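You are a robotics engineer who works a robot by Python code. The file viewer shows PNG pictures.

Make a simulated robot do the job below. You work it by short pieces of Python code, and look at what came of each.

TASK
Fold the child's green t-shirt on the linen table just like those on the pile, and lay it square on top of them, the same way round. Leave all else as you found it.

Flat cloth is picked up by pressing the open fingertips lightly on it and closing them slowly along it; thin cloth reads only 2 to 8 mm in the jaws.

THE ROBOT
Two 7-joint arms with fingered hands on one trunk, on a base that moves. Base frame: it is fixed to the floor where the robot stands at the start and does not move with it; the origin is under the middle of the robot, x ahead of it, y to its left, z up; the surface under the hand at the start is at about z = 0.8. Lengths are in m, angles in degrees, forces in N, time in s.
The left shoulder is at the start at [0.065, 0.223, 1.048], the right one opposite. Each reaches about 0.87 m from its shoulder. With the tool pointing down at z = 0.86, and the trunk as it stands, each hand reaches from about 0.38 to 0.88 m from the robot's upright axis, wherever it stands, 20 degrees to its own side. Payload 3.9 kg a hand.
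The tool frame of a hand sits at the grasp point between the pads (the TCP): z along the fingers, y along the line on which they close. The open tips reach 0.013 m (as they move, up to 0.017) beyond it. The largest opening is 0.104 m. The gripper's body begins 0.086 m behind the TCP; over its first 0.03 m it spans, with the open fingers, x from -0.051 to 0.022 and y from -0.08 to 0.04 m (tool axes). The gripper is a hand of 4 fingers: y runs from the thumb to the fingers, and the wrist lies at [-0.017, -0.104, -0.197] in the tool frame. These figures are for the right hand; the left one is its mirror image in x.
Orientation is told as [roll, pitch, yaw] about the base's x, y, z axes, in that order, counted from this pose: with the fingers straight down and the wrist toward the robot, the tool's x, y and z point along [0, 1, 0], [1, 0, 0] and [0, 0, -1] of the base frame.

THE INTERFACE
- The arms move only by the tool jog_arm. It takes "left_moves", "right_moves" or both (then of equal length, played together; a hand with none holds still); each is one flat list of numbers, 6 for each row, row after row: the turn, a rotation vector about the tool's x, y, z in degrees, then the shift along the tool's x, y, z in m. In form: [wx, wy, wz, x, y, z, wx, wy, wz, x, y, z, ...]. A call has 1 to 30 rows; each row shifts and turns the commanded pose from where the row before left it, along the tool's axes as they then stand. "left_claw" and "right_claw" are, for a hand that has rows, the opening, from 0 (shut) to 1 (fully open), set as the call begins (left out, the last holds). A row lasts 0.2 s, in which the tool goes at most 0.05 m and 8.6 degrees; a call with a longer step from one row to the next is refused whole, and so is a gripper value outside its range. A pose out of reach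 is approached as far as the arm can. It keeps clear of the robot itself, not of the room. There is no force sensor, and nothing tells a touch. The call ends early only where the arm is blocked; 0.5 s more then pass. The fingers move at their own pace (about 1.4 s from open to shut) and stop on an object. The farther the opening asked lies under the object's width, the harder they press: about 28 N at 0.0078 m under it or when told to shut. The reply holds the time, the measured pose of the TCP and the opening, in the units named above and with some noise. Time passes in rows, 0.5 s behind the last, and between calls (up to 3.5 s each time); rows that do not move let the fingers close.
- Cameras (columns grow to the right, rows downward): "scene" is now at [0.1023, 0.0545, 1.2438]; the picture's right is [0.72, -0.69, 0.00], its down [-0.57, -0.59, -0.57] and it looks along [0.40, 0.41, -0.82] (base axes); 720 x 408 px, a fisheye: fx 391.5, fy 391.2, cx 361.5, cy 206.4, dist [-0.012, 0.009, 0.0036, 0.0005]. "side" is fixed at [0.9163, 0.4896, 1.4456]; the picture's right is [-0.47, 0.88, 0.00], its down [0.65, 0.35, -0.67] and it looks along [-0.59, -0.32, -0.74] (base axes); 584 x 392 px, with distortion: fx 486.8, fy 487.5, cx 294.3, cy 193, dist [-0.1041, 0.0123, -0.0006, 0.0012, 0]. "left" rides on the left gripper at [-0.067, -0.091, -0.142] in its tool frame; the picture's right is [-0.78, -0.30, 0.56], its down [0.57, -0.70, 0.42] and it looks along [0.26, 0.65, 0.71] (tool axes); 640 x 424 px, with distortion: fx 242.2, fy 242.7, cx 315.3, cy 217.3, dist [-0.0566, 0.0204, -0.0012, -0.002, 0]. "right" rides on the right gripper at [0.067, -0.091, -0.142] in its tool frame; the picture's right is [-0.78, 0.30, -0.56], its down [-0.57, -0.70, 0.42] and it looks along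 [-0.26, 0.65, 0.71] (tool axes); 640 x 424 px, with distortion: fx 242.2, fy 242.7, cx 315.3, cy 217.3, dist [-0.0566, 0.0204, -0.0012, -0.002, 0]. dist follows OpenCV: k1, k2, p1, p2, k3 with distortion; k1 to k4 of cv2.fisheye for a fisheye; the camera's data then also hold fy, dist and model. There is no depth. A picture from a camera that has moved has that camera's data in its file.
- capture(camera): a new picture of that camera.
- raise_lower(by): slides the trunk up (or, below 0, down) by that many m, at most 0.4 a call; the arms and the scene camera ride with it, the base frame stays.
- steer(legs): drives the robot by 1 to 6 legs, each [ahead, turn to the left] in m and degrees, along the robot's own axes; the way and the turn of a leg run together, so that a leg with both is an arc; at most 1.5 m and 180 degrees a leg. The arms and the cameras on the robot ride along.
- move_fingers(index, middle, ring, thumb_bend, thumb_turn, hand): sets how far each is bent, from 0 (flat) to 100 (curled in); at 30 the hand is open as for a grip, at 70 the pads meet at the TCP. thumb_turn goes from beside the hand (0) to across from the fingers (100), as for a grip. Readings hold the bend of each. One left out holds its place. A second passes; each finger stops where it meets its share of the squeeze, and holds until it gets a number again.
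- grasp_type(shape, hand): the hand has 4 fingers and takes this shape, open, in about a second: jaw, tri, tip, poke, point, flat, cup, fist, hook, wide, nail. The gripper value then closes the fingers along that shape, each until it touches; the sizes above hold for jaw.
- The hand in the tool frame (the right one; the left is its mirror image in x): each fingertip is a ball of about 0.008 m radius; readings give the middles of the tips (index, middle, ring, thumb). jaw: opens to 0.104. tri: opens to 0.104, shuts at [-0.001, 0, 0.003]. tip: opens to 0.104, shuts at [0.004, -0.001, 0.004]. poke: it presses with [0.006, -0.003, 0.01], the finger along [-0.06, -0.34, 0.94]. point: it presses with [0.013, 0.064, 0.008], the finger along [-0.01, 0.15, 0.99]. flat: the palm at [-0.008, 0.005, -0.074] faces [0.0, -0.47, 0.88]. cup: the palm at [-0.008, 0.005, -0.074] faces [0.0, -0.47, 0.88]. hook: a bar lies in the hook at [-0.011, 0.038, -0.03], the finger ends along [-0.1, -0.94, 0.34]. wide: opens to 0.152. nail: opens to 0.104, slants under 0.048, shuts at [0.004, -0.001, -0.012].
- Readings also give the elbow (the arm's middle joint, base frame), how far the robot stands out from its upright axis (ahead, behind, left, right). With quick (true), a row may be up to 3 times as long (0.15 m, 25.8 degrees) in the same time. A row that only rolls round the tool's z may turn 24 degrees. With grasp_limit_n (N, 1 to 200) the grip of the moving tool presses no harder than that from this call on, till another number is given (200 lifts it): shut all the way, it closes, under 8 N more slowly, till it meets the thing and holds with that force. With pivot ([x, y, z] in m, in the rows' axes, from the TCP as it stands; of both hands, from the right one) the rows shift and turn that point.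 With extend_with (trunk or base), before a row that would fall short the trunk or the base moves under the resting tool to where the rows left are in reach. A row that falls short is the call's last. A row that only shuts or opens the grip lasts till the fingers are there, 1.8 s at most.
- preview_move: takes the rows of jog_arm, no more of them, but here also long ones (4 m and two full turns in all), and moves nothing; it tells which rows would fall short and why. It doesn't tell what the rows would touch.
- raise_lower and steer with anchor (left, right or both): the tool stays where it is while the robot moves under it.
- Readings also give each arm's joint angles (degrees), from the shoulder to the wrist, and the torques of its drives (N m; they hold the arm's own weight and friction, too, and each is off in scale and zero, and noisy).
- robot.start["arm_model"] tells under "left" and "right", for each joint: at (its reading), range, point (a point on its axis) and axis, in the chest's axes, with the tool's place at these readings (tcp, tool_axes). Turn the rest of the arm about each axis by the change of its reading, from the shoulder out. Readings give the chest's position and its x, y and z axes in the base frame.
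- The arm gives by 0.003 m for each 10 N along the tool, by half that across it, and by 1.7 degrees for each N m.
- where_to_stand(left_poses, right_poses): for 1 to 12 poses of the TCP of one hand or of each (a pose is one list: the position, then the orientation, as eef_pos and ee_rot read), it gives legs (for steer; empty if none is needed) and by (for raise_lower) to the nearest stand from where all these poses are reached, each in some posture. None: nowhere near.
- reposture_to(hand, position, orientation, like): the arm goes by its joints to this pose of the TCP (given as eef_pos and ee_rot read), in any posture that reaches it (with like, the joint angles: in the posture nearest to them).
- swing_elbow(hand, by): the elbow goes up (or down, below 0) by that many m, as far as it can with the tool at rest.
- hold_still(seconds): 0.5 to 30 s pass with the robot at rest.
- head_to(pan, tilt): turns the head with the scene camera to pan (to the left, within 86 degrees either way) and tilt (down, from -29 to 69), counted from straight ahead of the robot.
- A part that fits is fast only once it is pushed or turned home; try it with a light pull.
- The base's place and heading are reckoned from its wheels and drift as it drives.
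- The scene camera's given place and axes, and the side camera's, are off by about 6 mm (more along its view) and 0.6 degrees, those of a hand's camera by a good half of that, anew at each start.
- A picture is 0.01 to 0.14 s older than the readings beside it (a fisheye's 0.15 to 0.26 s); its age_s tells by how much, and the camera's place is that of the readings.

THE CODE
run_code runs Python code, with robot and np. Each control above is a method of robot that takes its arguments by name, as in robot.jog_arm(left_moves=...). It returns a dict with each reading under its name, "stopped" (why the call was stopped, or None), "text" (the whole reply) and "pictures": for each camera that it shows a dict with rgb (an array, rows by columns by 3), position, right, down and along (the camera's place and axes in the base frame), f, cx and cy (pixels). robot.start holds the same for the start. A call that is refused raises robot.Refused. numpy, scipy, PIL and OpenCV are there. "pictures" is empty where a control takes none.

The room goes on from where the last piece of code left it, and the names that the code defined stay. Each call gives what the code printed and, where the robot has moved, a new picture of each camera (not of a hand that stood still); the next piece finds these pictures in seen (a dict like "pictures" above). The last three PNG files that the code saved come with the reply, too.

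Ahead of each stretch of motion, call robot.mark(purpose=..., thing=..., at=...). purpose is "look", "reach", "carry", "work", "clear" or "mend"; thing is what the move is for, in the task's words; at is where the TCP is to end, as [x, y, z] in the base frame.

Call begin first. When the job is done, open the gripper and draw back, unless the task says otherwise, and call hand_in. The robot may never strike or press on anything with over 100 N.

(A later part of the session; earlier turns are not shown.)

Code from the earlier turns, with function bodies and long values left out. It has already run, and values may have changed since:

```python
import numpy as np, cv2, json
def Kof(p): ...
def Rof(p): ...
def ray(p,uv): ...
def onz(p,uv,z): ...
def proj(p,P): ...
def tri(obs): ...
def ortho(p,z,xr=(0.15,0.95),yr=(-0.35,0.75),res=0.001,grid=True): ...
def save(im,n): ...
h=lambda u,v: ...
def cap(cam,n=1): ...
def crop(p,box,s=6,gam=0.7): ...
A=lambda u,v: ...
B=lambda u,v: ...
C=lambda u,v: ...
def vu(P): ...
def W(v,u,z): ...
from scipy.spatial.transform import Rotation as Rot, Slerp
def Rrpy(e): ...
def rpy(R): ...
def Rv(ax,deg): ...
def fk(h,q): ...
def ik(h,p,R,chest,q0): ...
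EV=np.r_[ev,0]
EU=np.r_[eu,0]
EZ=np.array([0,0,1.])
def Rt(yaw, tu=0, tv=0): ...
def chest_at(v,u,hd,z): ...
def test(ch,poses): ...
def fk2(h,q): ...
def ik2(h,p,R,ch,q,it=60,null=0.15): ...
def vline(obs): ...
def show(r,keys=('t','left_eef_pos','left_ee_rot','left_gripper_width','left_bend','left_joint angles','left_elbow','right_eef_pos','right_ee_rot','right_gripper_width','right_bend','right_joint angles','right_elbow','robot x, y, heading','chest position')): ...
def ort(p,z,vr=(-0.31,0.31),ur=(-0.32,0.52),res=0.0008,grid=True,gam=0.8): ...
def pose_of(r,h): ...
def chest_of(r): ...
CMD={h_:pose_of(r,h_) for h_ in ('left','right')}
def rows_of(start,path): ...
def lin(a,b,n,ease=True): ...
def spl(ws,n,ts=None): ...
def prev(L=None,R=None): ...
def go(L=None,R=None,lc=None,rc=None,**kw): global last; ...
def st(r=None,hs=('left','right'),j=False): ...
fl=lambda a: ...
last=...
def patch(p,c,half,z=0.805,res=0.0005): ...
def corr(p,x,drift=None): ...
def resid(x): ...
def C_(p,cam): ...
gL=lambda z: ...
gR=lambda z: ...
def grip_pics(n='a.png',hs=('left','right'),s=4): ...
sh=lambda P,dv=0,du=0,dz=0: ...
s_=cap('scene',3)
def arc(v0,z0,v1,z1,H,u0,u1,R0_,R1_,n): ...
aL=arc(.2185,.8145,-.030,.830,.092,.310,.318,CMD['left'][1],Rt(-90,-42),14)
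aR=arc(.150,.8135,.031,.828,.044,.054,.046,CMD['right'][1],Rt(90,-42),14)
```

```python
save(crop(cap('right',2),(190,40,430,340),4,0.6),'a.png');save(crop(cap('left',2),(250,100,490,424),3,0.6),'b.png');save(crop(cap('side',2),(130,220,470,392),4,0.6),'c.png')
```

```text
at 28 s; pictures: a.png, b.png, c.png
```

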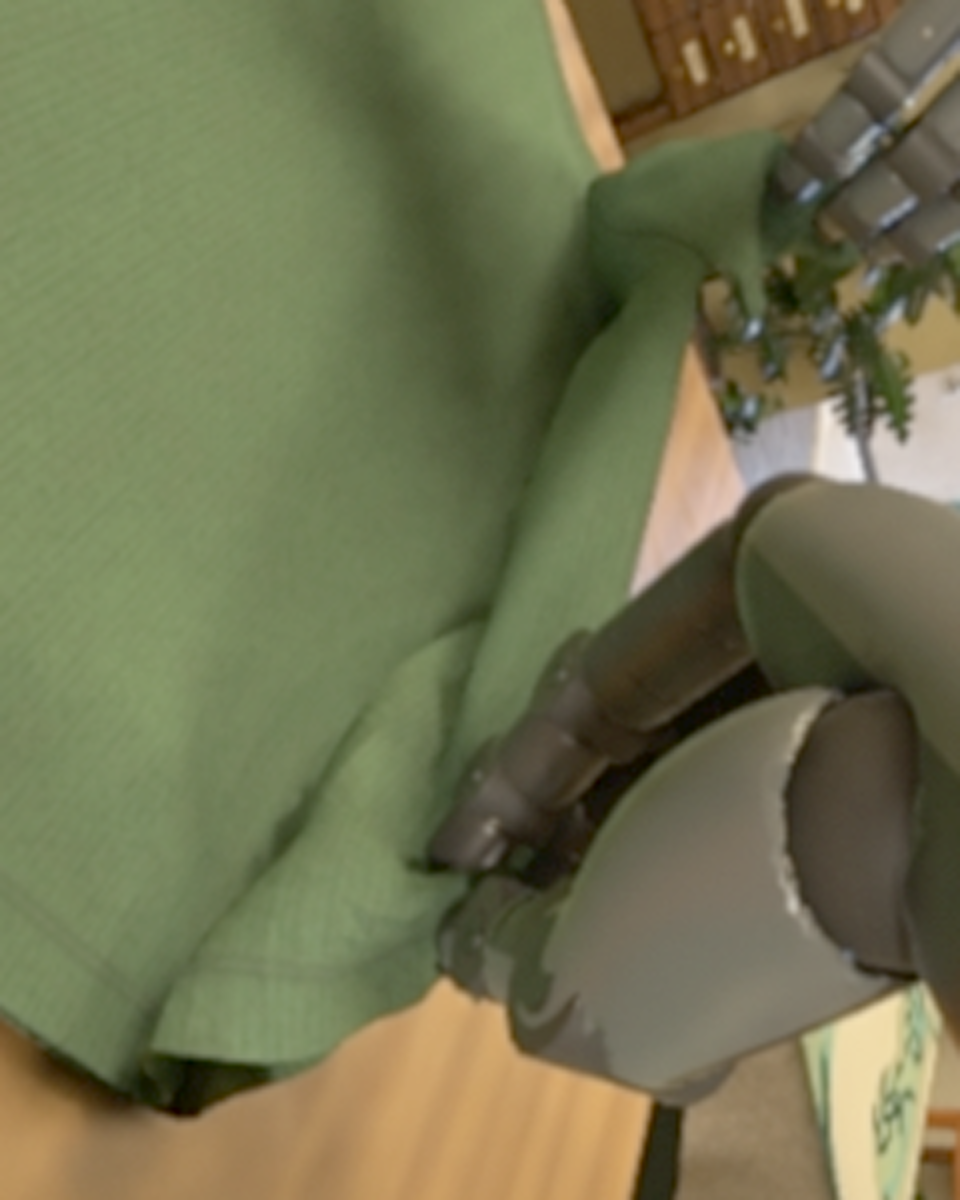

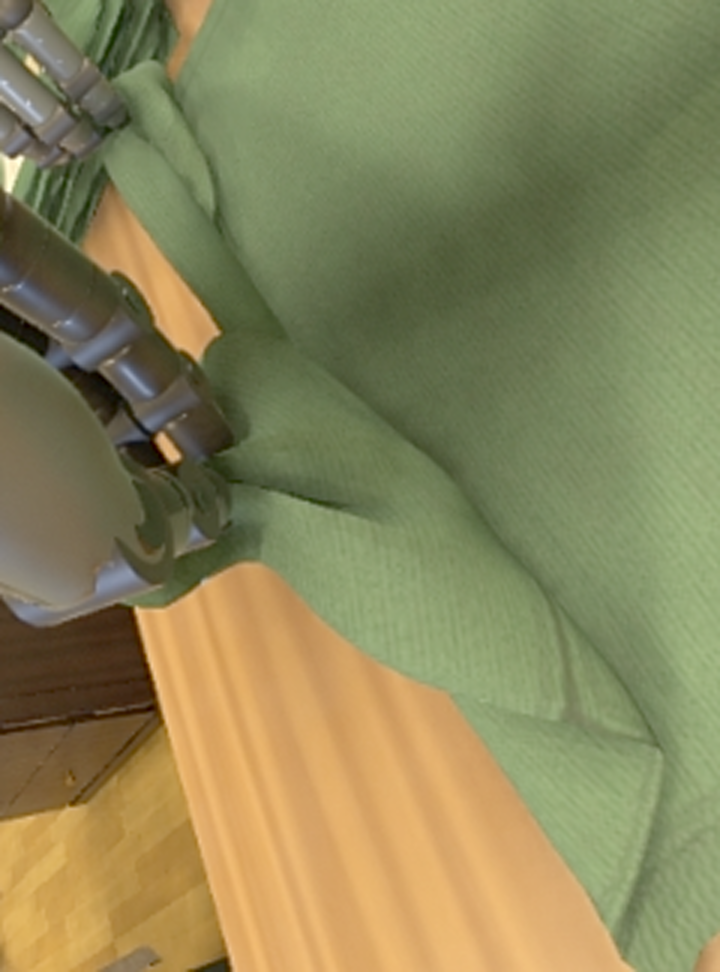

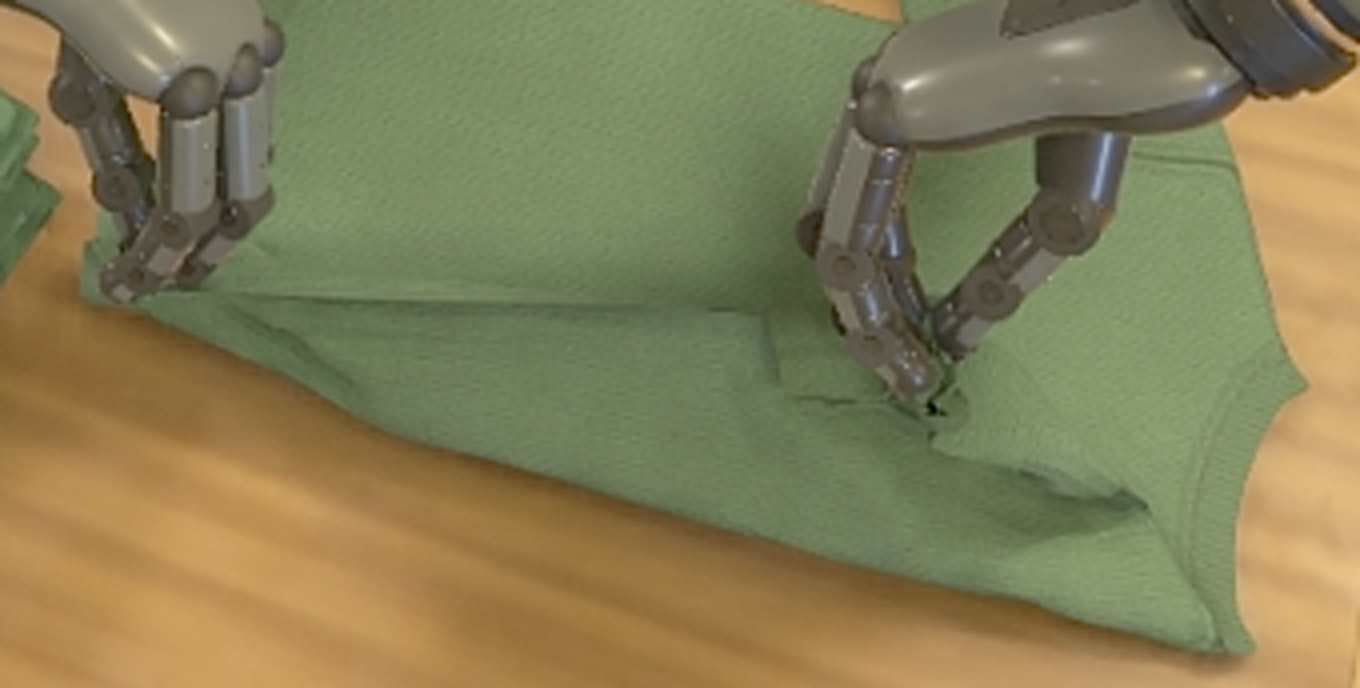

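```python
r=go(L=aL[9:],R=aR[9:]);st(j=True)
def views3(z=0.812):
    s_=cap('scene',3);d_=cap('side',3)
    save(np.vstack([ort(C_(s_,'scene'),z,vr=(-.24,.2),ur=(-.1,.5),res=0.0006),ort(C_(d_,'side'),z,vr=(-.24,.2),ur=(-.1,.5),res=0.0006)]),'c.png')
    return s_,d_
save(crop(cap('right',2),(150,40,430,340),4,0.6),'a.png');save(crop(cap('left',2),(230,80,530,424),3,0.6),'b.png');views3();
```

```text
left vuz [-0.031   0.3189  0.8317] err mm [-1.2  0.7  1.7] rot err [ 0.1 -0.2  0.1] w 0.0048 bend [67.0, 69.0, 71.0, 69.0, 100.0]
    tips [[-0.0338, 0.3063, 0.8238], [-0.0212, 0.3088, 0.8364], [-0.0079, 0.3139, 0.8512], [-0.0304, 0.3222, 0.8305]]
    q [-38.5, 30.8, 8.9, 133.5, 72.5, -56.0, -107.8] tq [0.37, 4.05, 4.67, 7.23, -0.31, 0.39, -0.05] elbow [0.0585, 0.4223, 1.0262] chest z 1.2271
right vuz [0.0323 0.0453 0.8293] err mm [ 1.4 -0.4  1.3] rot err [-0.1  0.2 -0.1] w 0.0009 bend [70.0, 70.0, 71.0, 70.0, 100.0]
    tips [[0.0286, 0.0544, 0.8207], [0.0428, 0.0534, 0.8345], [0.0557, 0.0485, 0.8486], [0.0333, 0.0408, 0.8292]]
    q [16.0, 38.3, -64.1, 117.5, 5.8, -38.6, -25.0] tq [10.35, 1.48, 5.54, 8.25, -0.95, 0.76, -0.09] elbow [0.3986, -0.2859, 1.0013] chest z 1.2271
at 30 s; pictures: scene, right, left, side, a.png, b.png, c.png
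```

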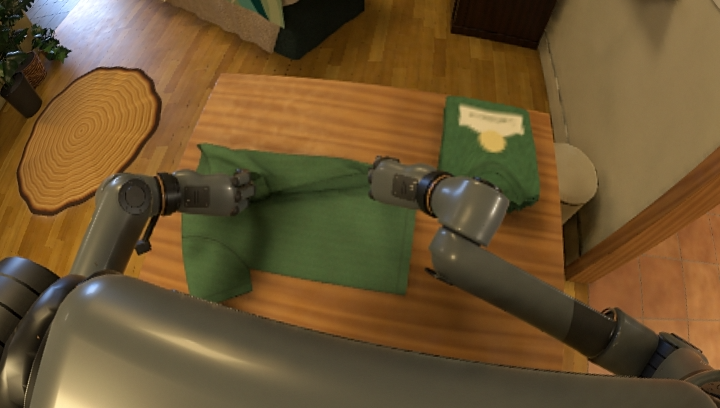

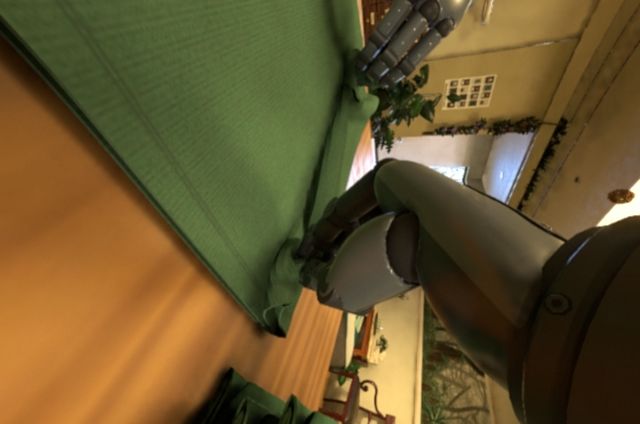

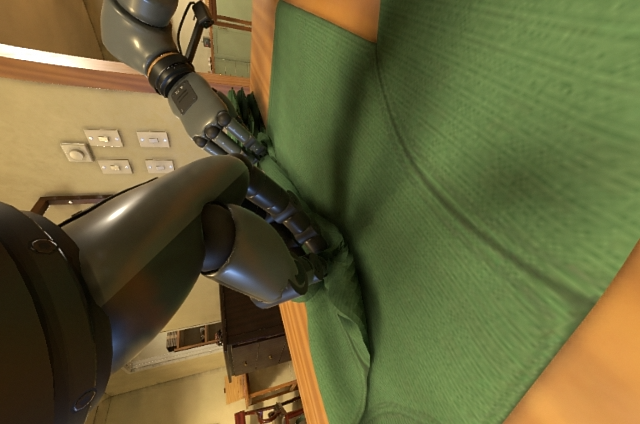

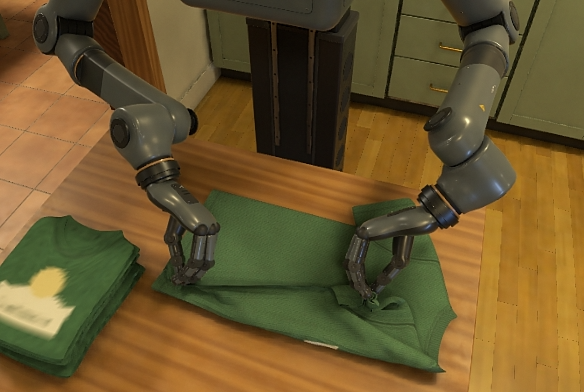

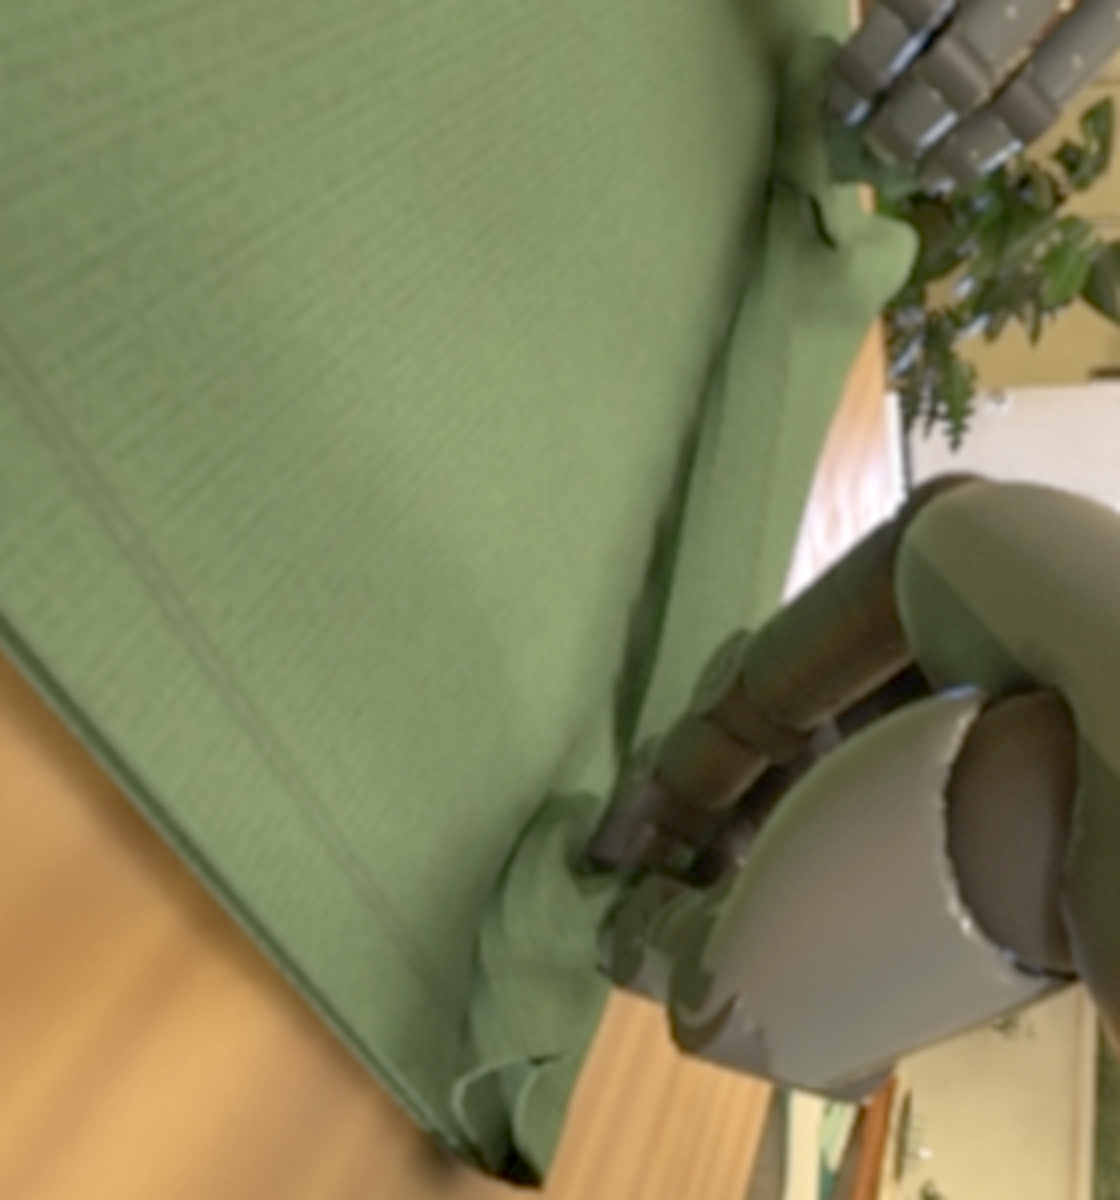

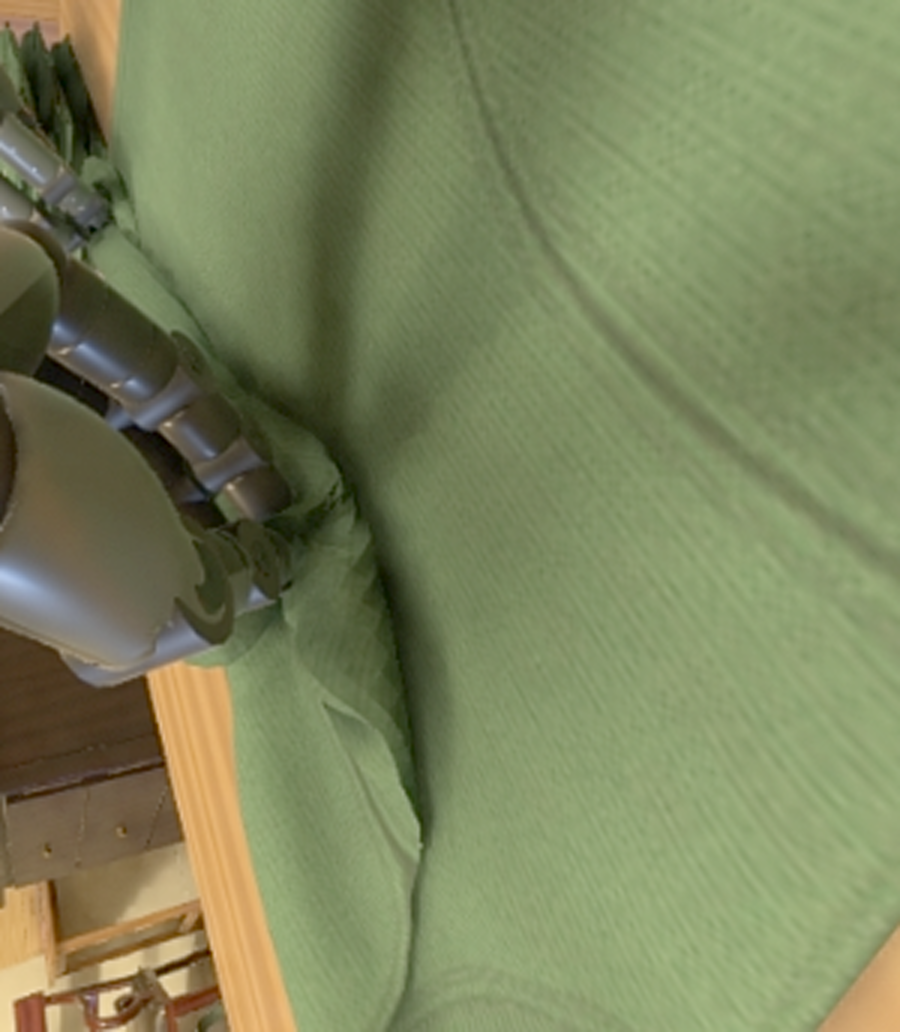

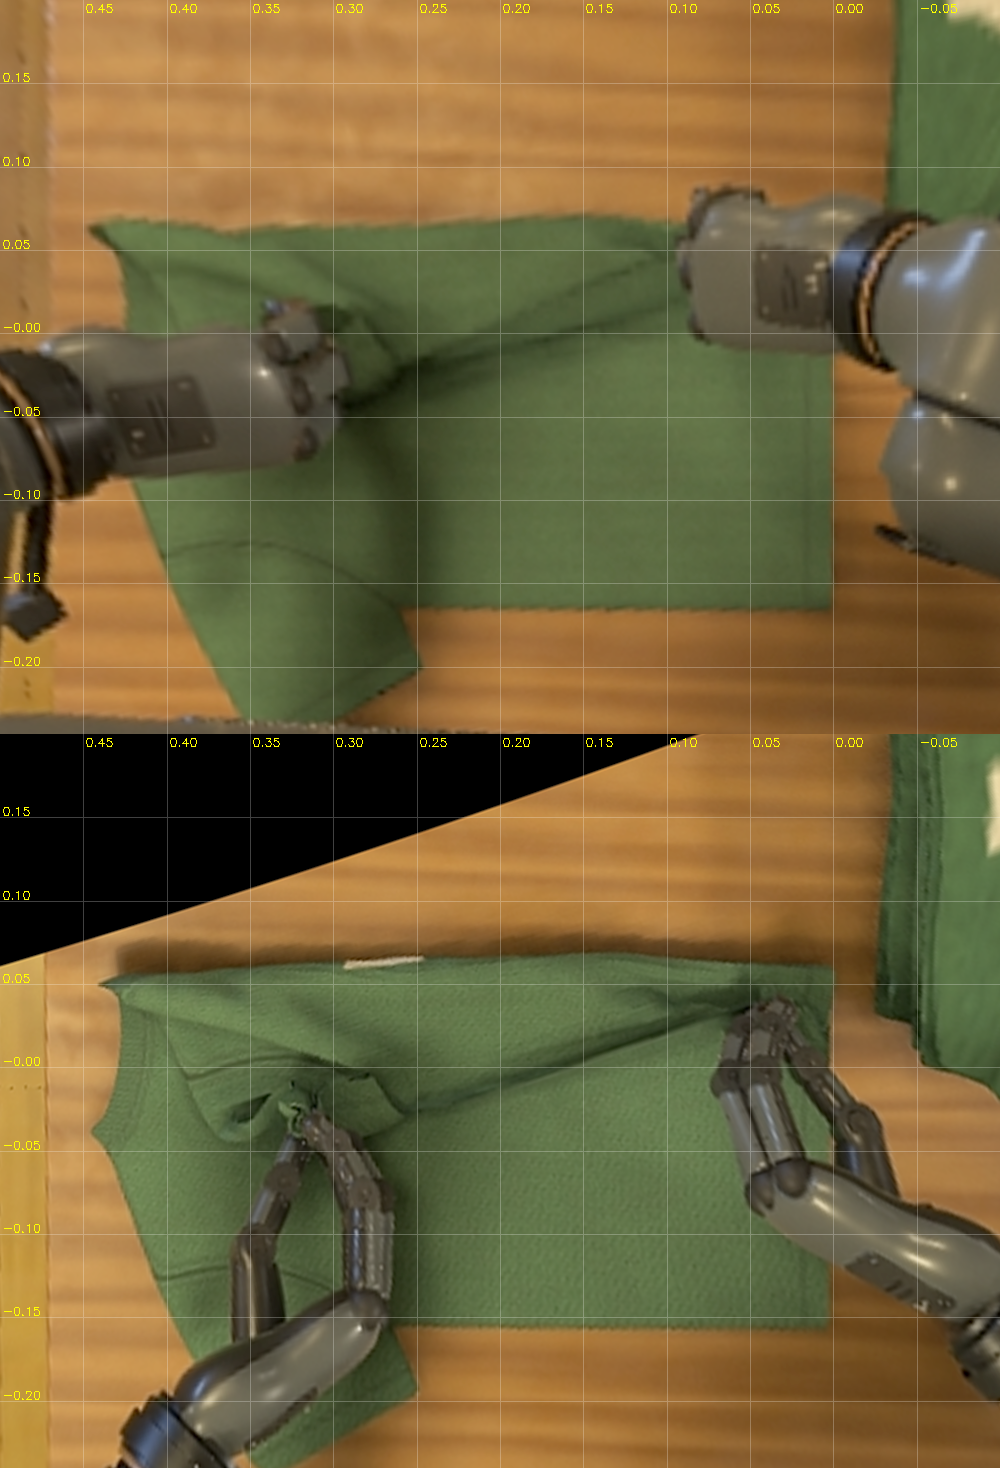

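```python
wl=[CMD['left'],(W(.04,.328,.89),Rt(-90,-42)),(W(.12,.336,.903),Rt(-90,-38)),(W(.175,.338,.88),Rt(-90,-32))]
wr=[CMD['right'],(W(.07,.056,.853),Rt(90,-42)),(W(.11,.064,.857),Rt(90,-38)),(W(.135,.066,.845),Rt(90,-32))]
bL=spl(wl,10);bR=spl(wr,10)
wl2=[wl[-1],(W(.135,.34,.908),Rt(-90,-50)),(W(.09,.34,.912),Rt(-90,-60)),(W(.055,.34,.885),Rt(-90,-60))]
wr2=[wr[-1],(W(.118,.066,.858),Rt(90,-50)),(W(.098,.066,.863),Rt(90,-60)),(W(.083,.064,.857),Rt(90,-60))]
cL=spl(wl2,9);cR=spl(wr2,9)
prev(L=bL+cL+[(W(.04,.34,.865),Rt(-90,-60)),(W(.025,.34,.845),Rt(-90,-60))],R=bR+cR+[(W(.07,.05,.85),Rt(90,-60)),(W(.055,.03,.84),Rt(90,-60))])
ch=chest_of(last)
for h_,path in (('left',bL+cL),('right',bR+cR)):
    q=np.array(last[h_+'_joint angles'])
    for p,R in path[::2]:
        q,e,el=ik2(h_,p,R,ch,q,it=15,null=0.02);print(h_,q.round(0),round(e,4),el[2].round(2))
```

```text
left_moves 21 max turn 6.5 max step 0.031
right_moves 21 max turn 6.5 max step 0.027
every row is in reach
left fingertips at the last pose, as now bent (base frame): [[0.589, 0.431, 0.837], [0.597, 0.435, 0.854], [0.604, 0.441, 0.872], [0.587, 0.447, 0.845]]
right fingertips at the last pose, as now bent (base frame): [[0.666, 0.152, 0.831], [0.675, 0.152, 0.848], [0.683, 0.148, 0.866], [0.67, 0.138, 0.84]]
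left [ -36.   32.   10.  134.   73.  -57. -105.] 0.0 1.02
left [-28.  35.  12. 132.  74. -61. -98.] 0.0 1.01
left [-16.  39.  10. 124.  74. -65. -92.] 0.0 1.01
left [ -3.  42.   6. 114.  75. -67. -90.] 0.0 1.01
left [  5.  43.   1. 104.  76. -69. -89.] 0.0 1.02
left [  3.  42.   2. 106.  75. -67. -92.] 0.0 1.02
left [  -9.   39.    8.  116.   75.  -58. -100.] 0.0 1.0
left [ -19.   35.   12.  124.   78.  -52. -110.] 0.0 1.0
left [ -26.   32.   14.  128.   81.  -50. -117.] 0.0 1.0
left [ -30.   31.   13.  128.   82.  -49. -122.] 0.0 1.01
right [ 17.  38. -64. 118.   6. -40. -25.] 0.0 1.0
right [ 22.  37. -63. 116.  11. -41. -25.] 0.0 1.01
right [ 28.  36. -63. 112.  18. -41. -26.] 0.0 1.02
right [ 33.  35. -63. 108.  27. -42. -28.] 0.0 1.03
right [ 37.  34. -63. 103.  35. -41. -30.] 0.0 1.04
right [ 35.  33. -63. 104.  30. -40. -29.] 0.0 1.03
right [ 26.  32. -62. 106.   8. -35. -27.] 0.0 1.0
right [ 17.  30. -60. 107.  -8. -31. -26.] 0.0 0.98
right [ 13.  29. -60. 108. -14. -29. -27.] 0.0 0.97
right [ 11.  29. -60. 108. -16. -28. -27.] 0.0 0.97
at 30 s; pictures: scene, side
```

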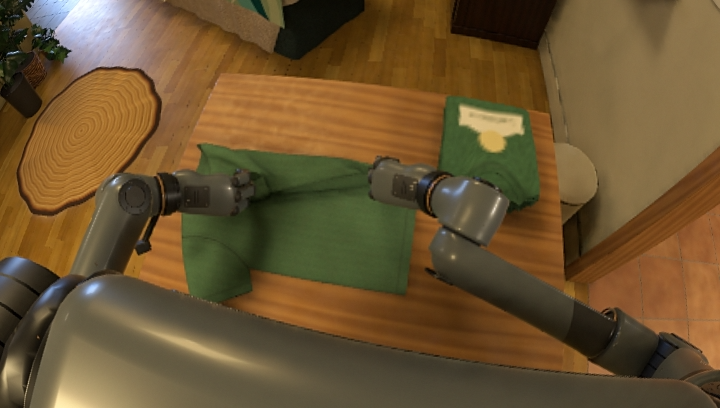

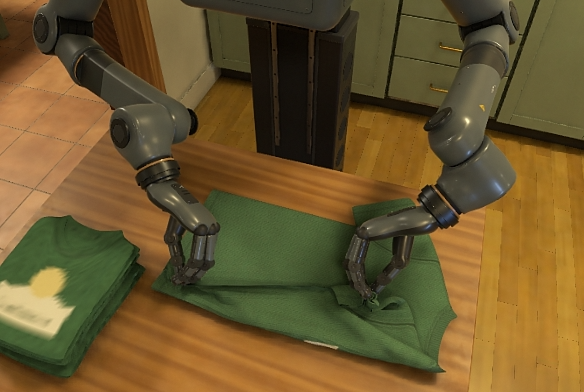

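```python
robot.mark(purpose='mend',thing="far side fold of the green t-shirt, crease too far in",at=fl(wr2[-1][0]))
r=go(L=bL,R=bR);st()
save(crop(cap('right',2),(150,40,430,340),3,0.6),'a.png');save(crop(cap('left',2),(230,80,530,424),3,0.6),'b.png');views3();
```

```text
left vuz [0.1746 0.3377 0.8823] err mm [-0.3 -0.3  2.3] rot err [0.1 0.1 0.3] w 0.0047 bend [68.0, 69.0, 71.0, 69.0, 100.0]
    tips [[0.17, 0.3269, 0.8745], [0.1851, 0.3277, 0.8853], [0.2007, 0.3327, 0.8976], [0.1744, 0.3433, 0.8805]]
right vuz [0.1348 0.0654 0.8474] err mm [-0.1 -0.7  2.4] rot err [-0.1 -0.2 -0.1] w 0.0009 bend [70.0, 70.0, 71.0, 70.0, 100.0]
    tips [[0.1297, 0.0745, 0.8395], [0.146, 0.0734, 0.8508], [0.1611, 0.0685, 0.8625], [0.1357, 0.0609, 0.8471]]
at 33 s; pictures: scene, right, left, side, a.png, b.png, c.png
```

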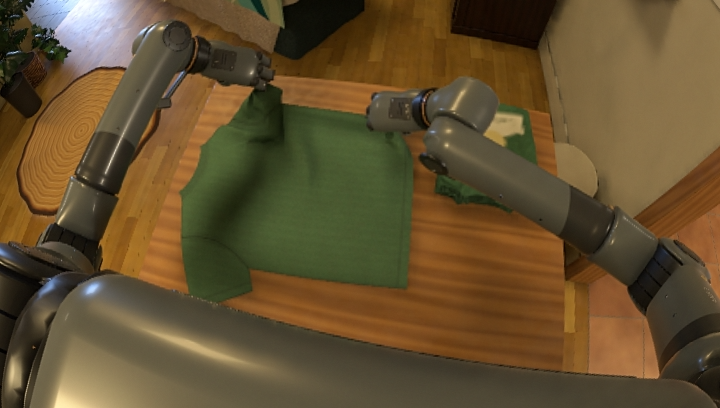

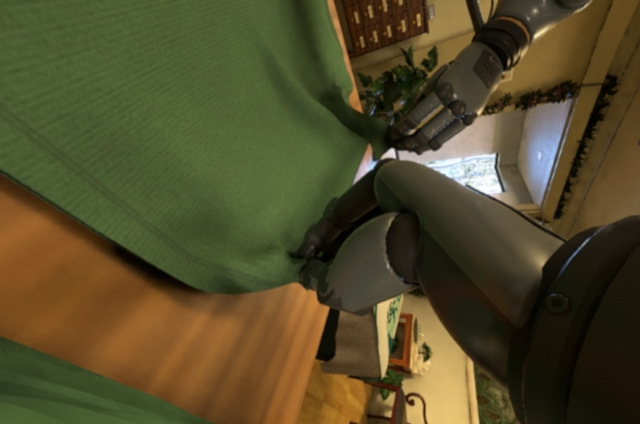

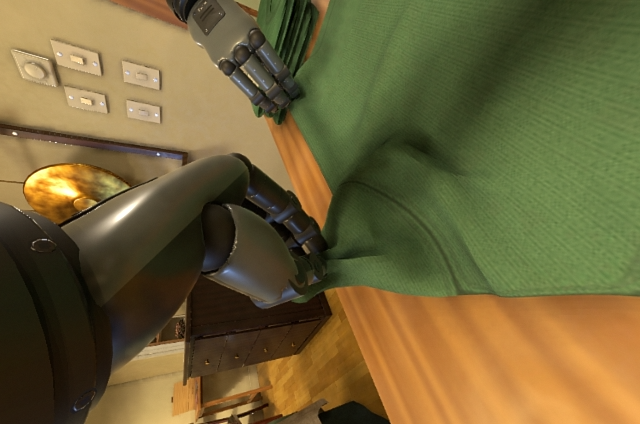

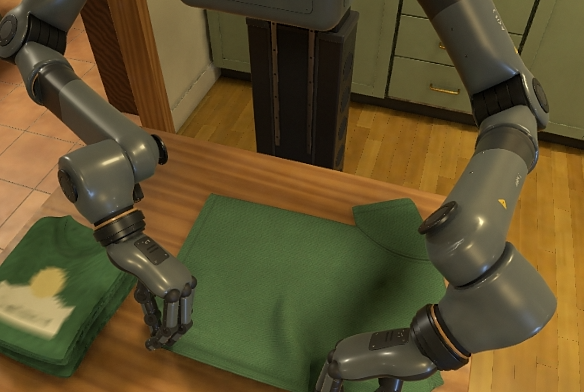

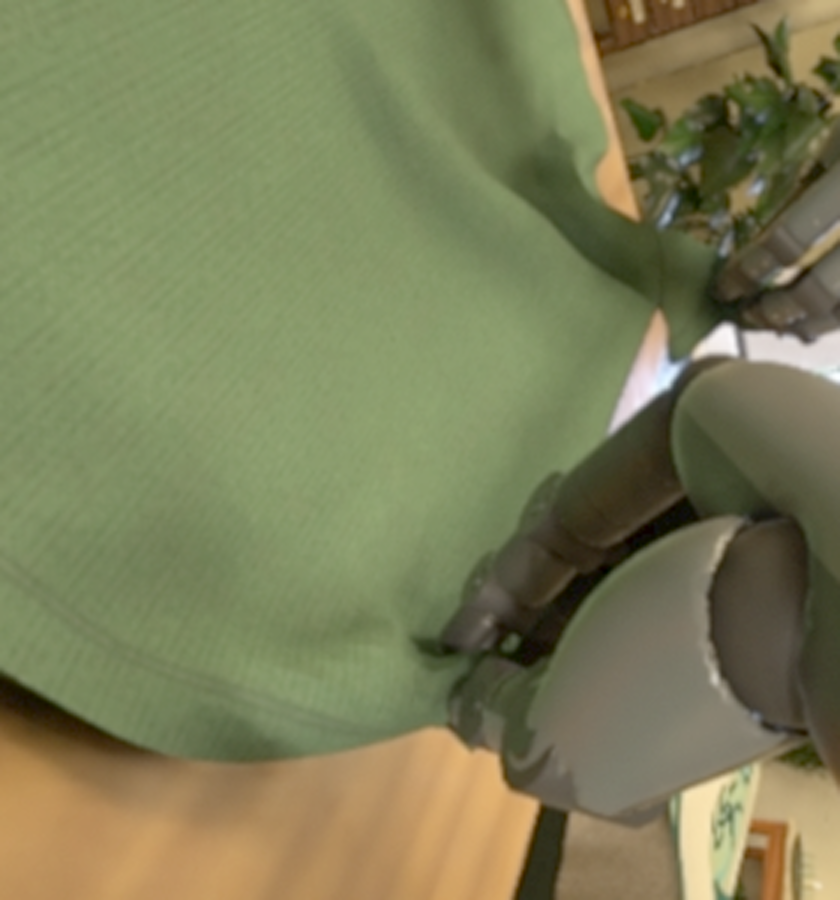

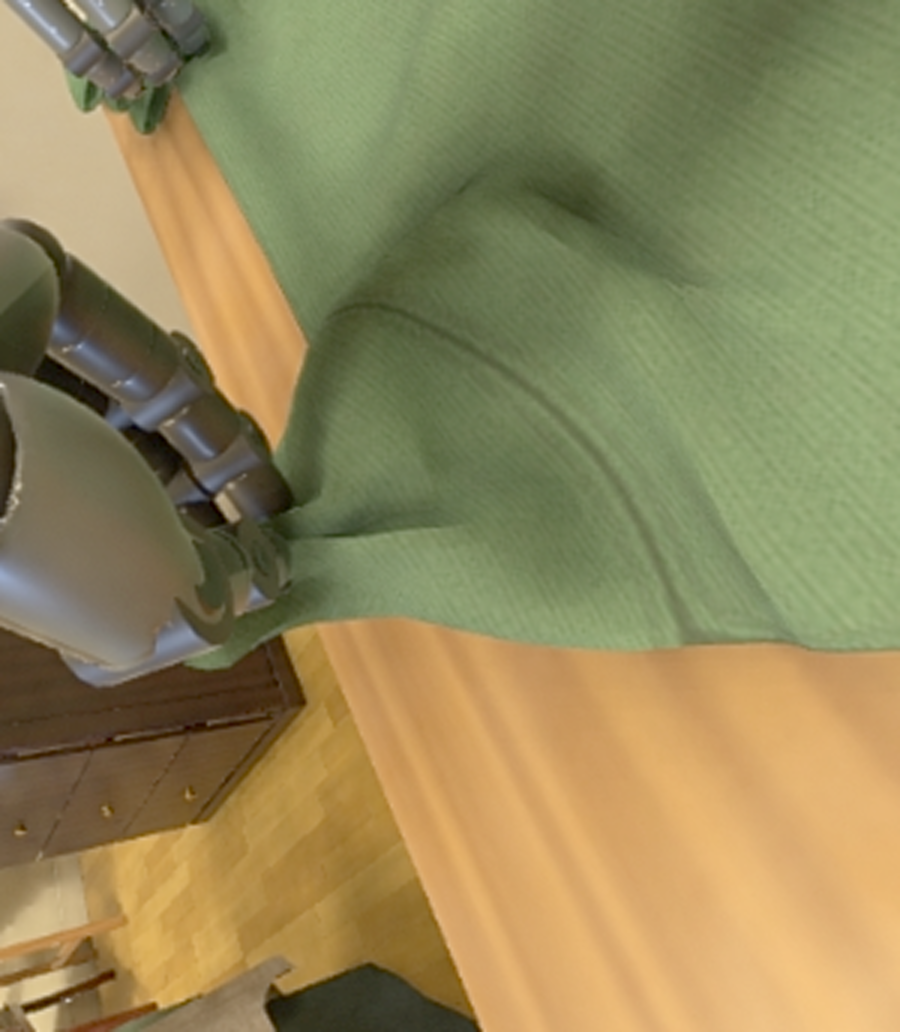

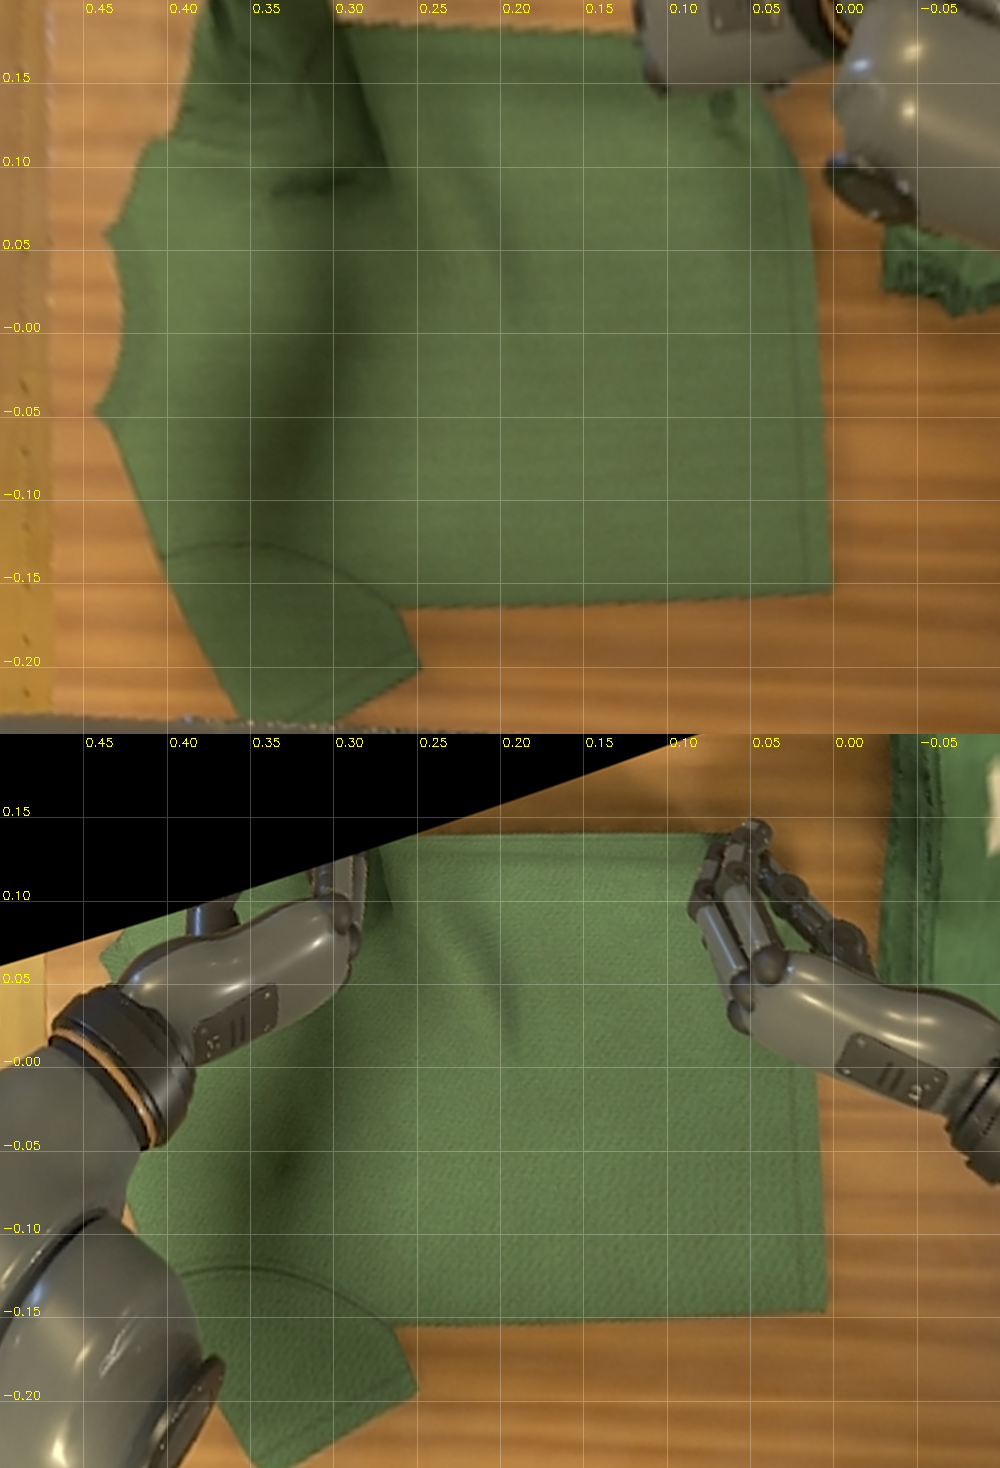

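```python
wl2=[CMD['left'],(W(.135,.332,.906),Rt(-90,-50)),(W(.09,.33,.910),Rt(-90,-60)),(W(.055,.33,.886),Rt(-90,-60))]
wr2=[CMD['right'],(W(.122,.057,.856),Rt(90,-50)),(W(.104,.053,.862),Rt(90,-60)),(W(.088,.052,.857),Rt(90,-60))]
cL=spl(wl2,9);cR=spl(wr2,9)
robot.mark(purpose='work',thing="fold the far side of the green t-shirt in",at=fl(wr2[-1][0]))
r=go(L=cL,R=cR);st()
save(crop(cap('right',2),(150,40,430,380),3,0.6),'a.png');save(crop(cap('left',2),(230,80,530,424),3,0.6),'b.png');views3();
```

```text
left vuz [0.0544 0.3293 0.8861] err mm [-0.5 -0.8  0.1] rot err [-0.1 -0.1 -0.2] w 0.0047 bend [67.0, 69.0, 71.0, 69.0, 100.0]
    tips [[0.054, 0.3184, 0.8772], [0.0623, 0.3194, 0.8937], [0.0704, 0.3245, 0.9119], [0.0552, 0.3333, 0.8855]]
right vuz [0.0882 0.0521 0.8572] err mm [0.2 0.1 0.2] rot err [ 0.1 -0.  -0.2] w 0.0009 bend [70.0, 70.0, 71.0, 70.0, 100.0]
    tips [[0.0874, 0.0612, 0.8478], [0.0965, 0.0601, 0.8654], [0.1044, 0.0553, 0.8828], [0.0891, 0.0476, 0.8574]]
at 35 s; pictures: scene, right, left, side, a.png, b.png, c.png
```

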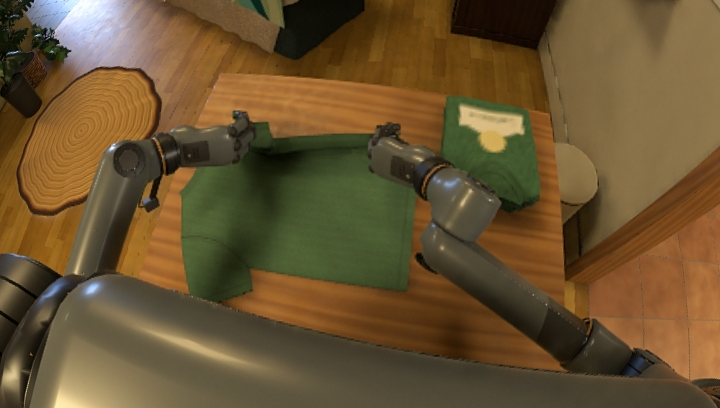

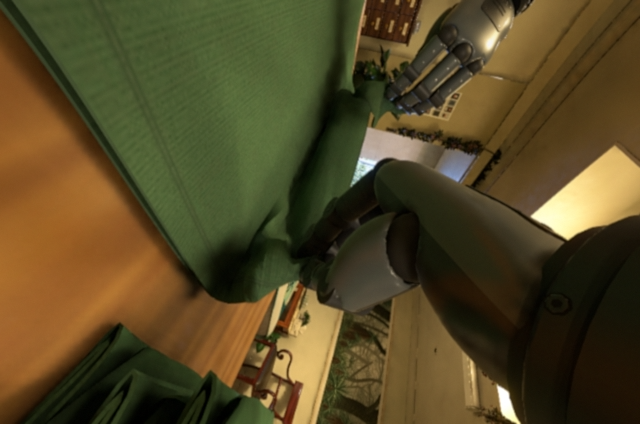

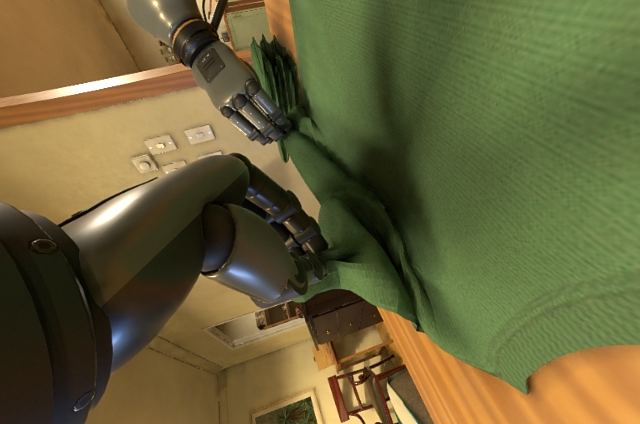

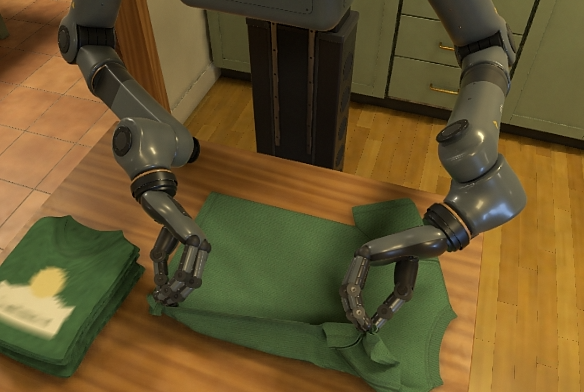

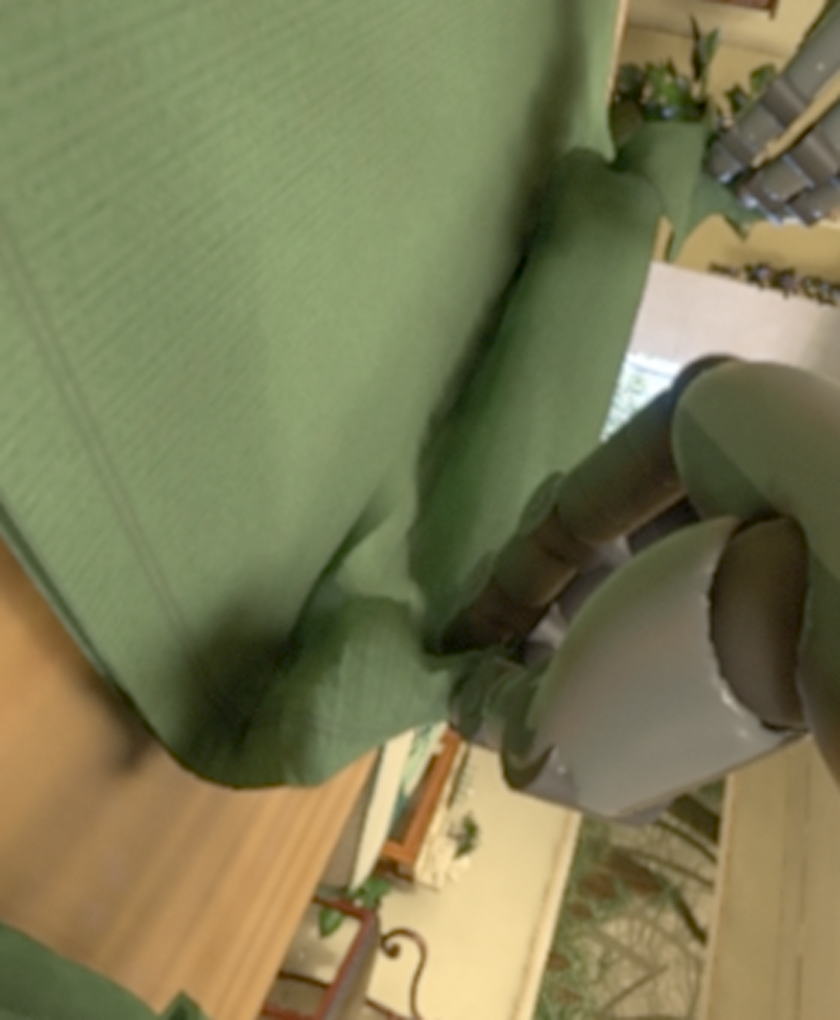

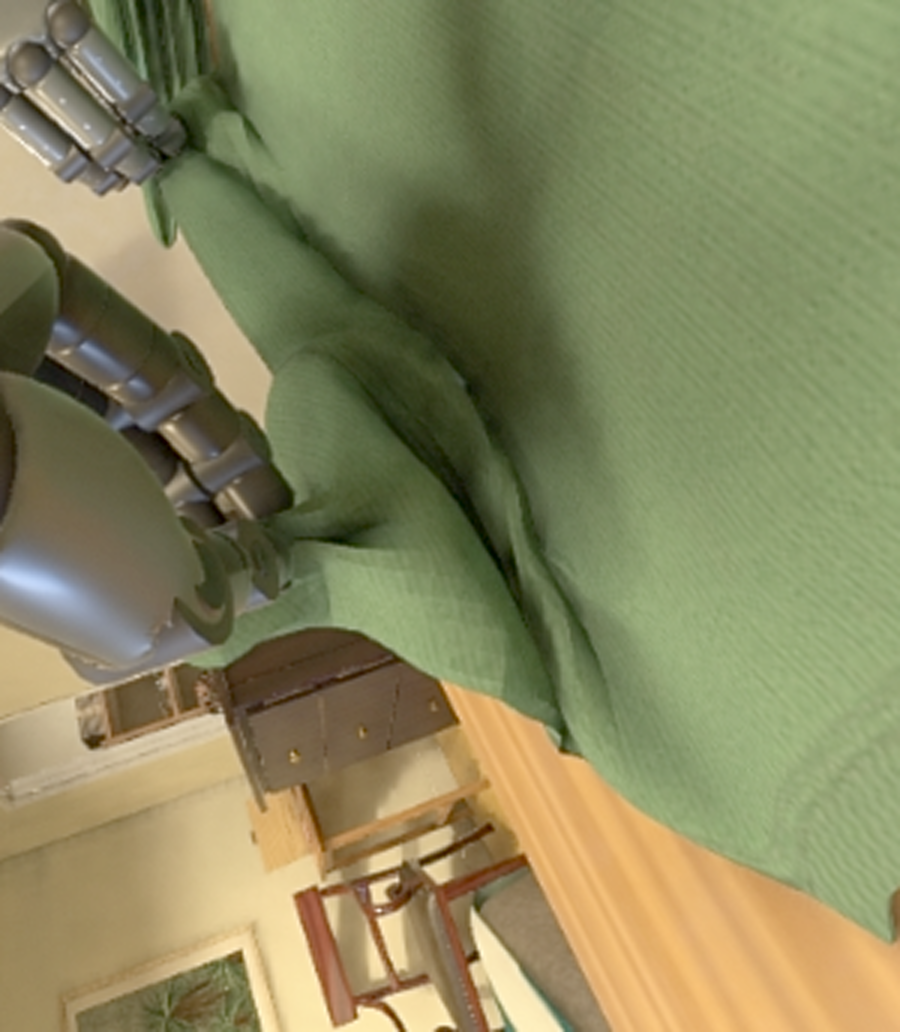

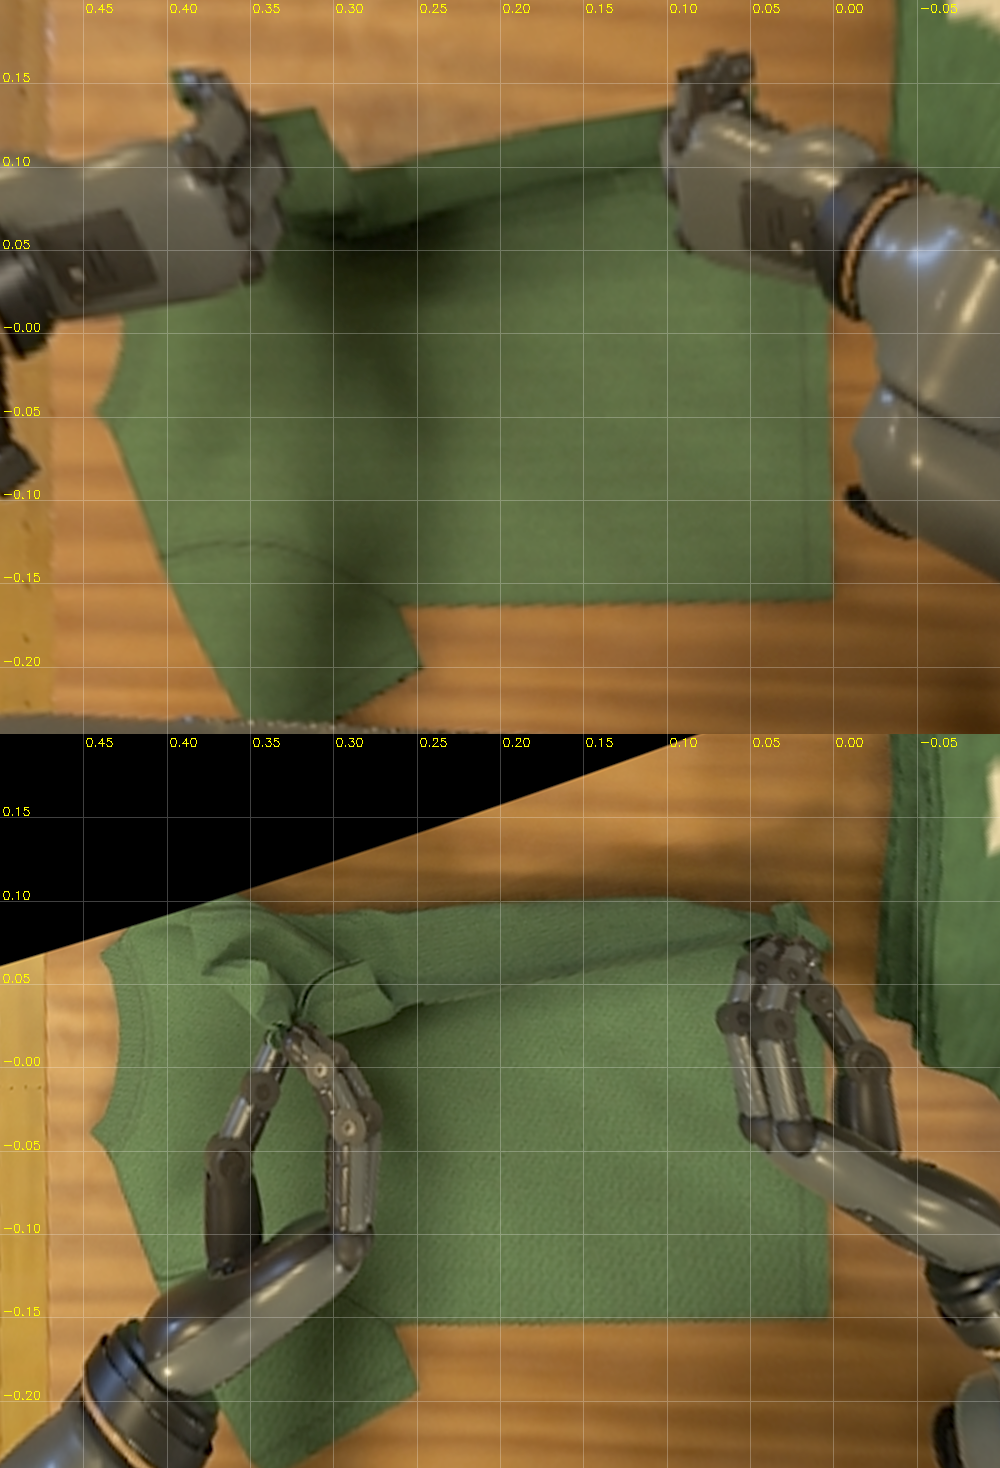

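```python
dL=spl([CMD['left'],(W(.03,.33,.872),Rt(-90,-60)),(W(.008,.329,.852),Rt(-90,-60))],5)
dR=spl([CMD['right'],(W(.077,.05,.852),Rt(90,-60)),(W(.066,.048,.844),Rt(90,-60))],5)
r=go(L=dL,R=dR);st()
save(crop(cap('right',2),(150,40,430,380),3,0.6),'a.png');save(crop(cap('left',2),(230,80,530,424),3,0.6),'b.png');views3();
```

```text
left vuz [0.0073 0.3294 0.8543] err mm [-0.8  0.3  2.3] rot err [-0.   0.2 -0.2] w 0.0047 bend [67.0, 69.0, 71.0, 69.0, 100.0]
    tips [[0.0064, 0.3171, 0.8459], [0.0151, 0.3195, 0.862], [0.0232, 0.3246, 0.8802], [0.0081, 0.3334, 0.8537]]
right vuz [0.0657 0.0475 0.8447] err mm [-0.2 -0.5  0.7] rot err [ 0.  -0.  -0.1] w 0.0009 bend [69.0, 70.0, 71.0, 70.0, 100.0]
    tips [[0.065, 0.0566, 0.8353], [0.0741, 0.0555, 0.8529], [0.0819, 0.0506, 0.8703], [0.0666, 0.043, 0.8449]]
at 37 s; pictures: scene, right, left, side, a.png, b.png, c.png
```

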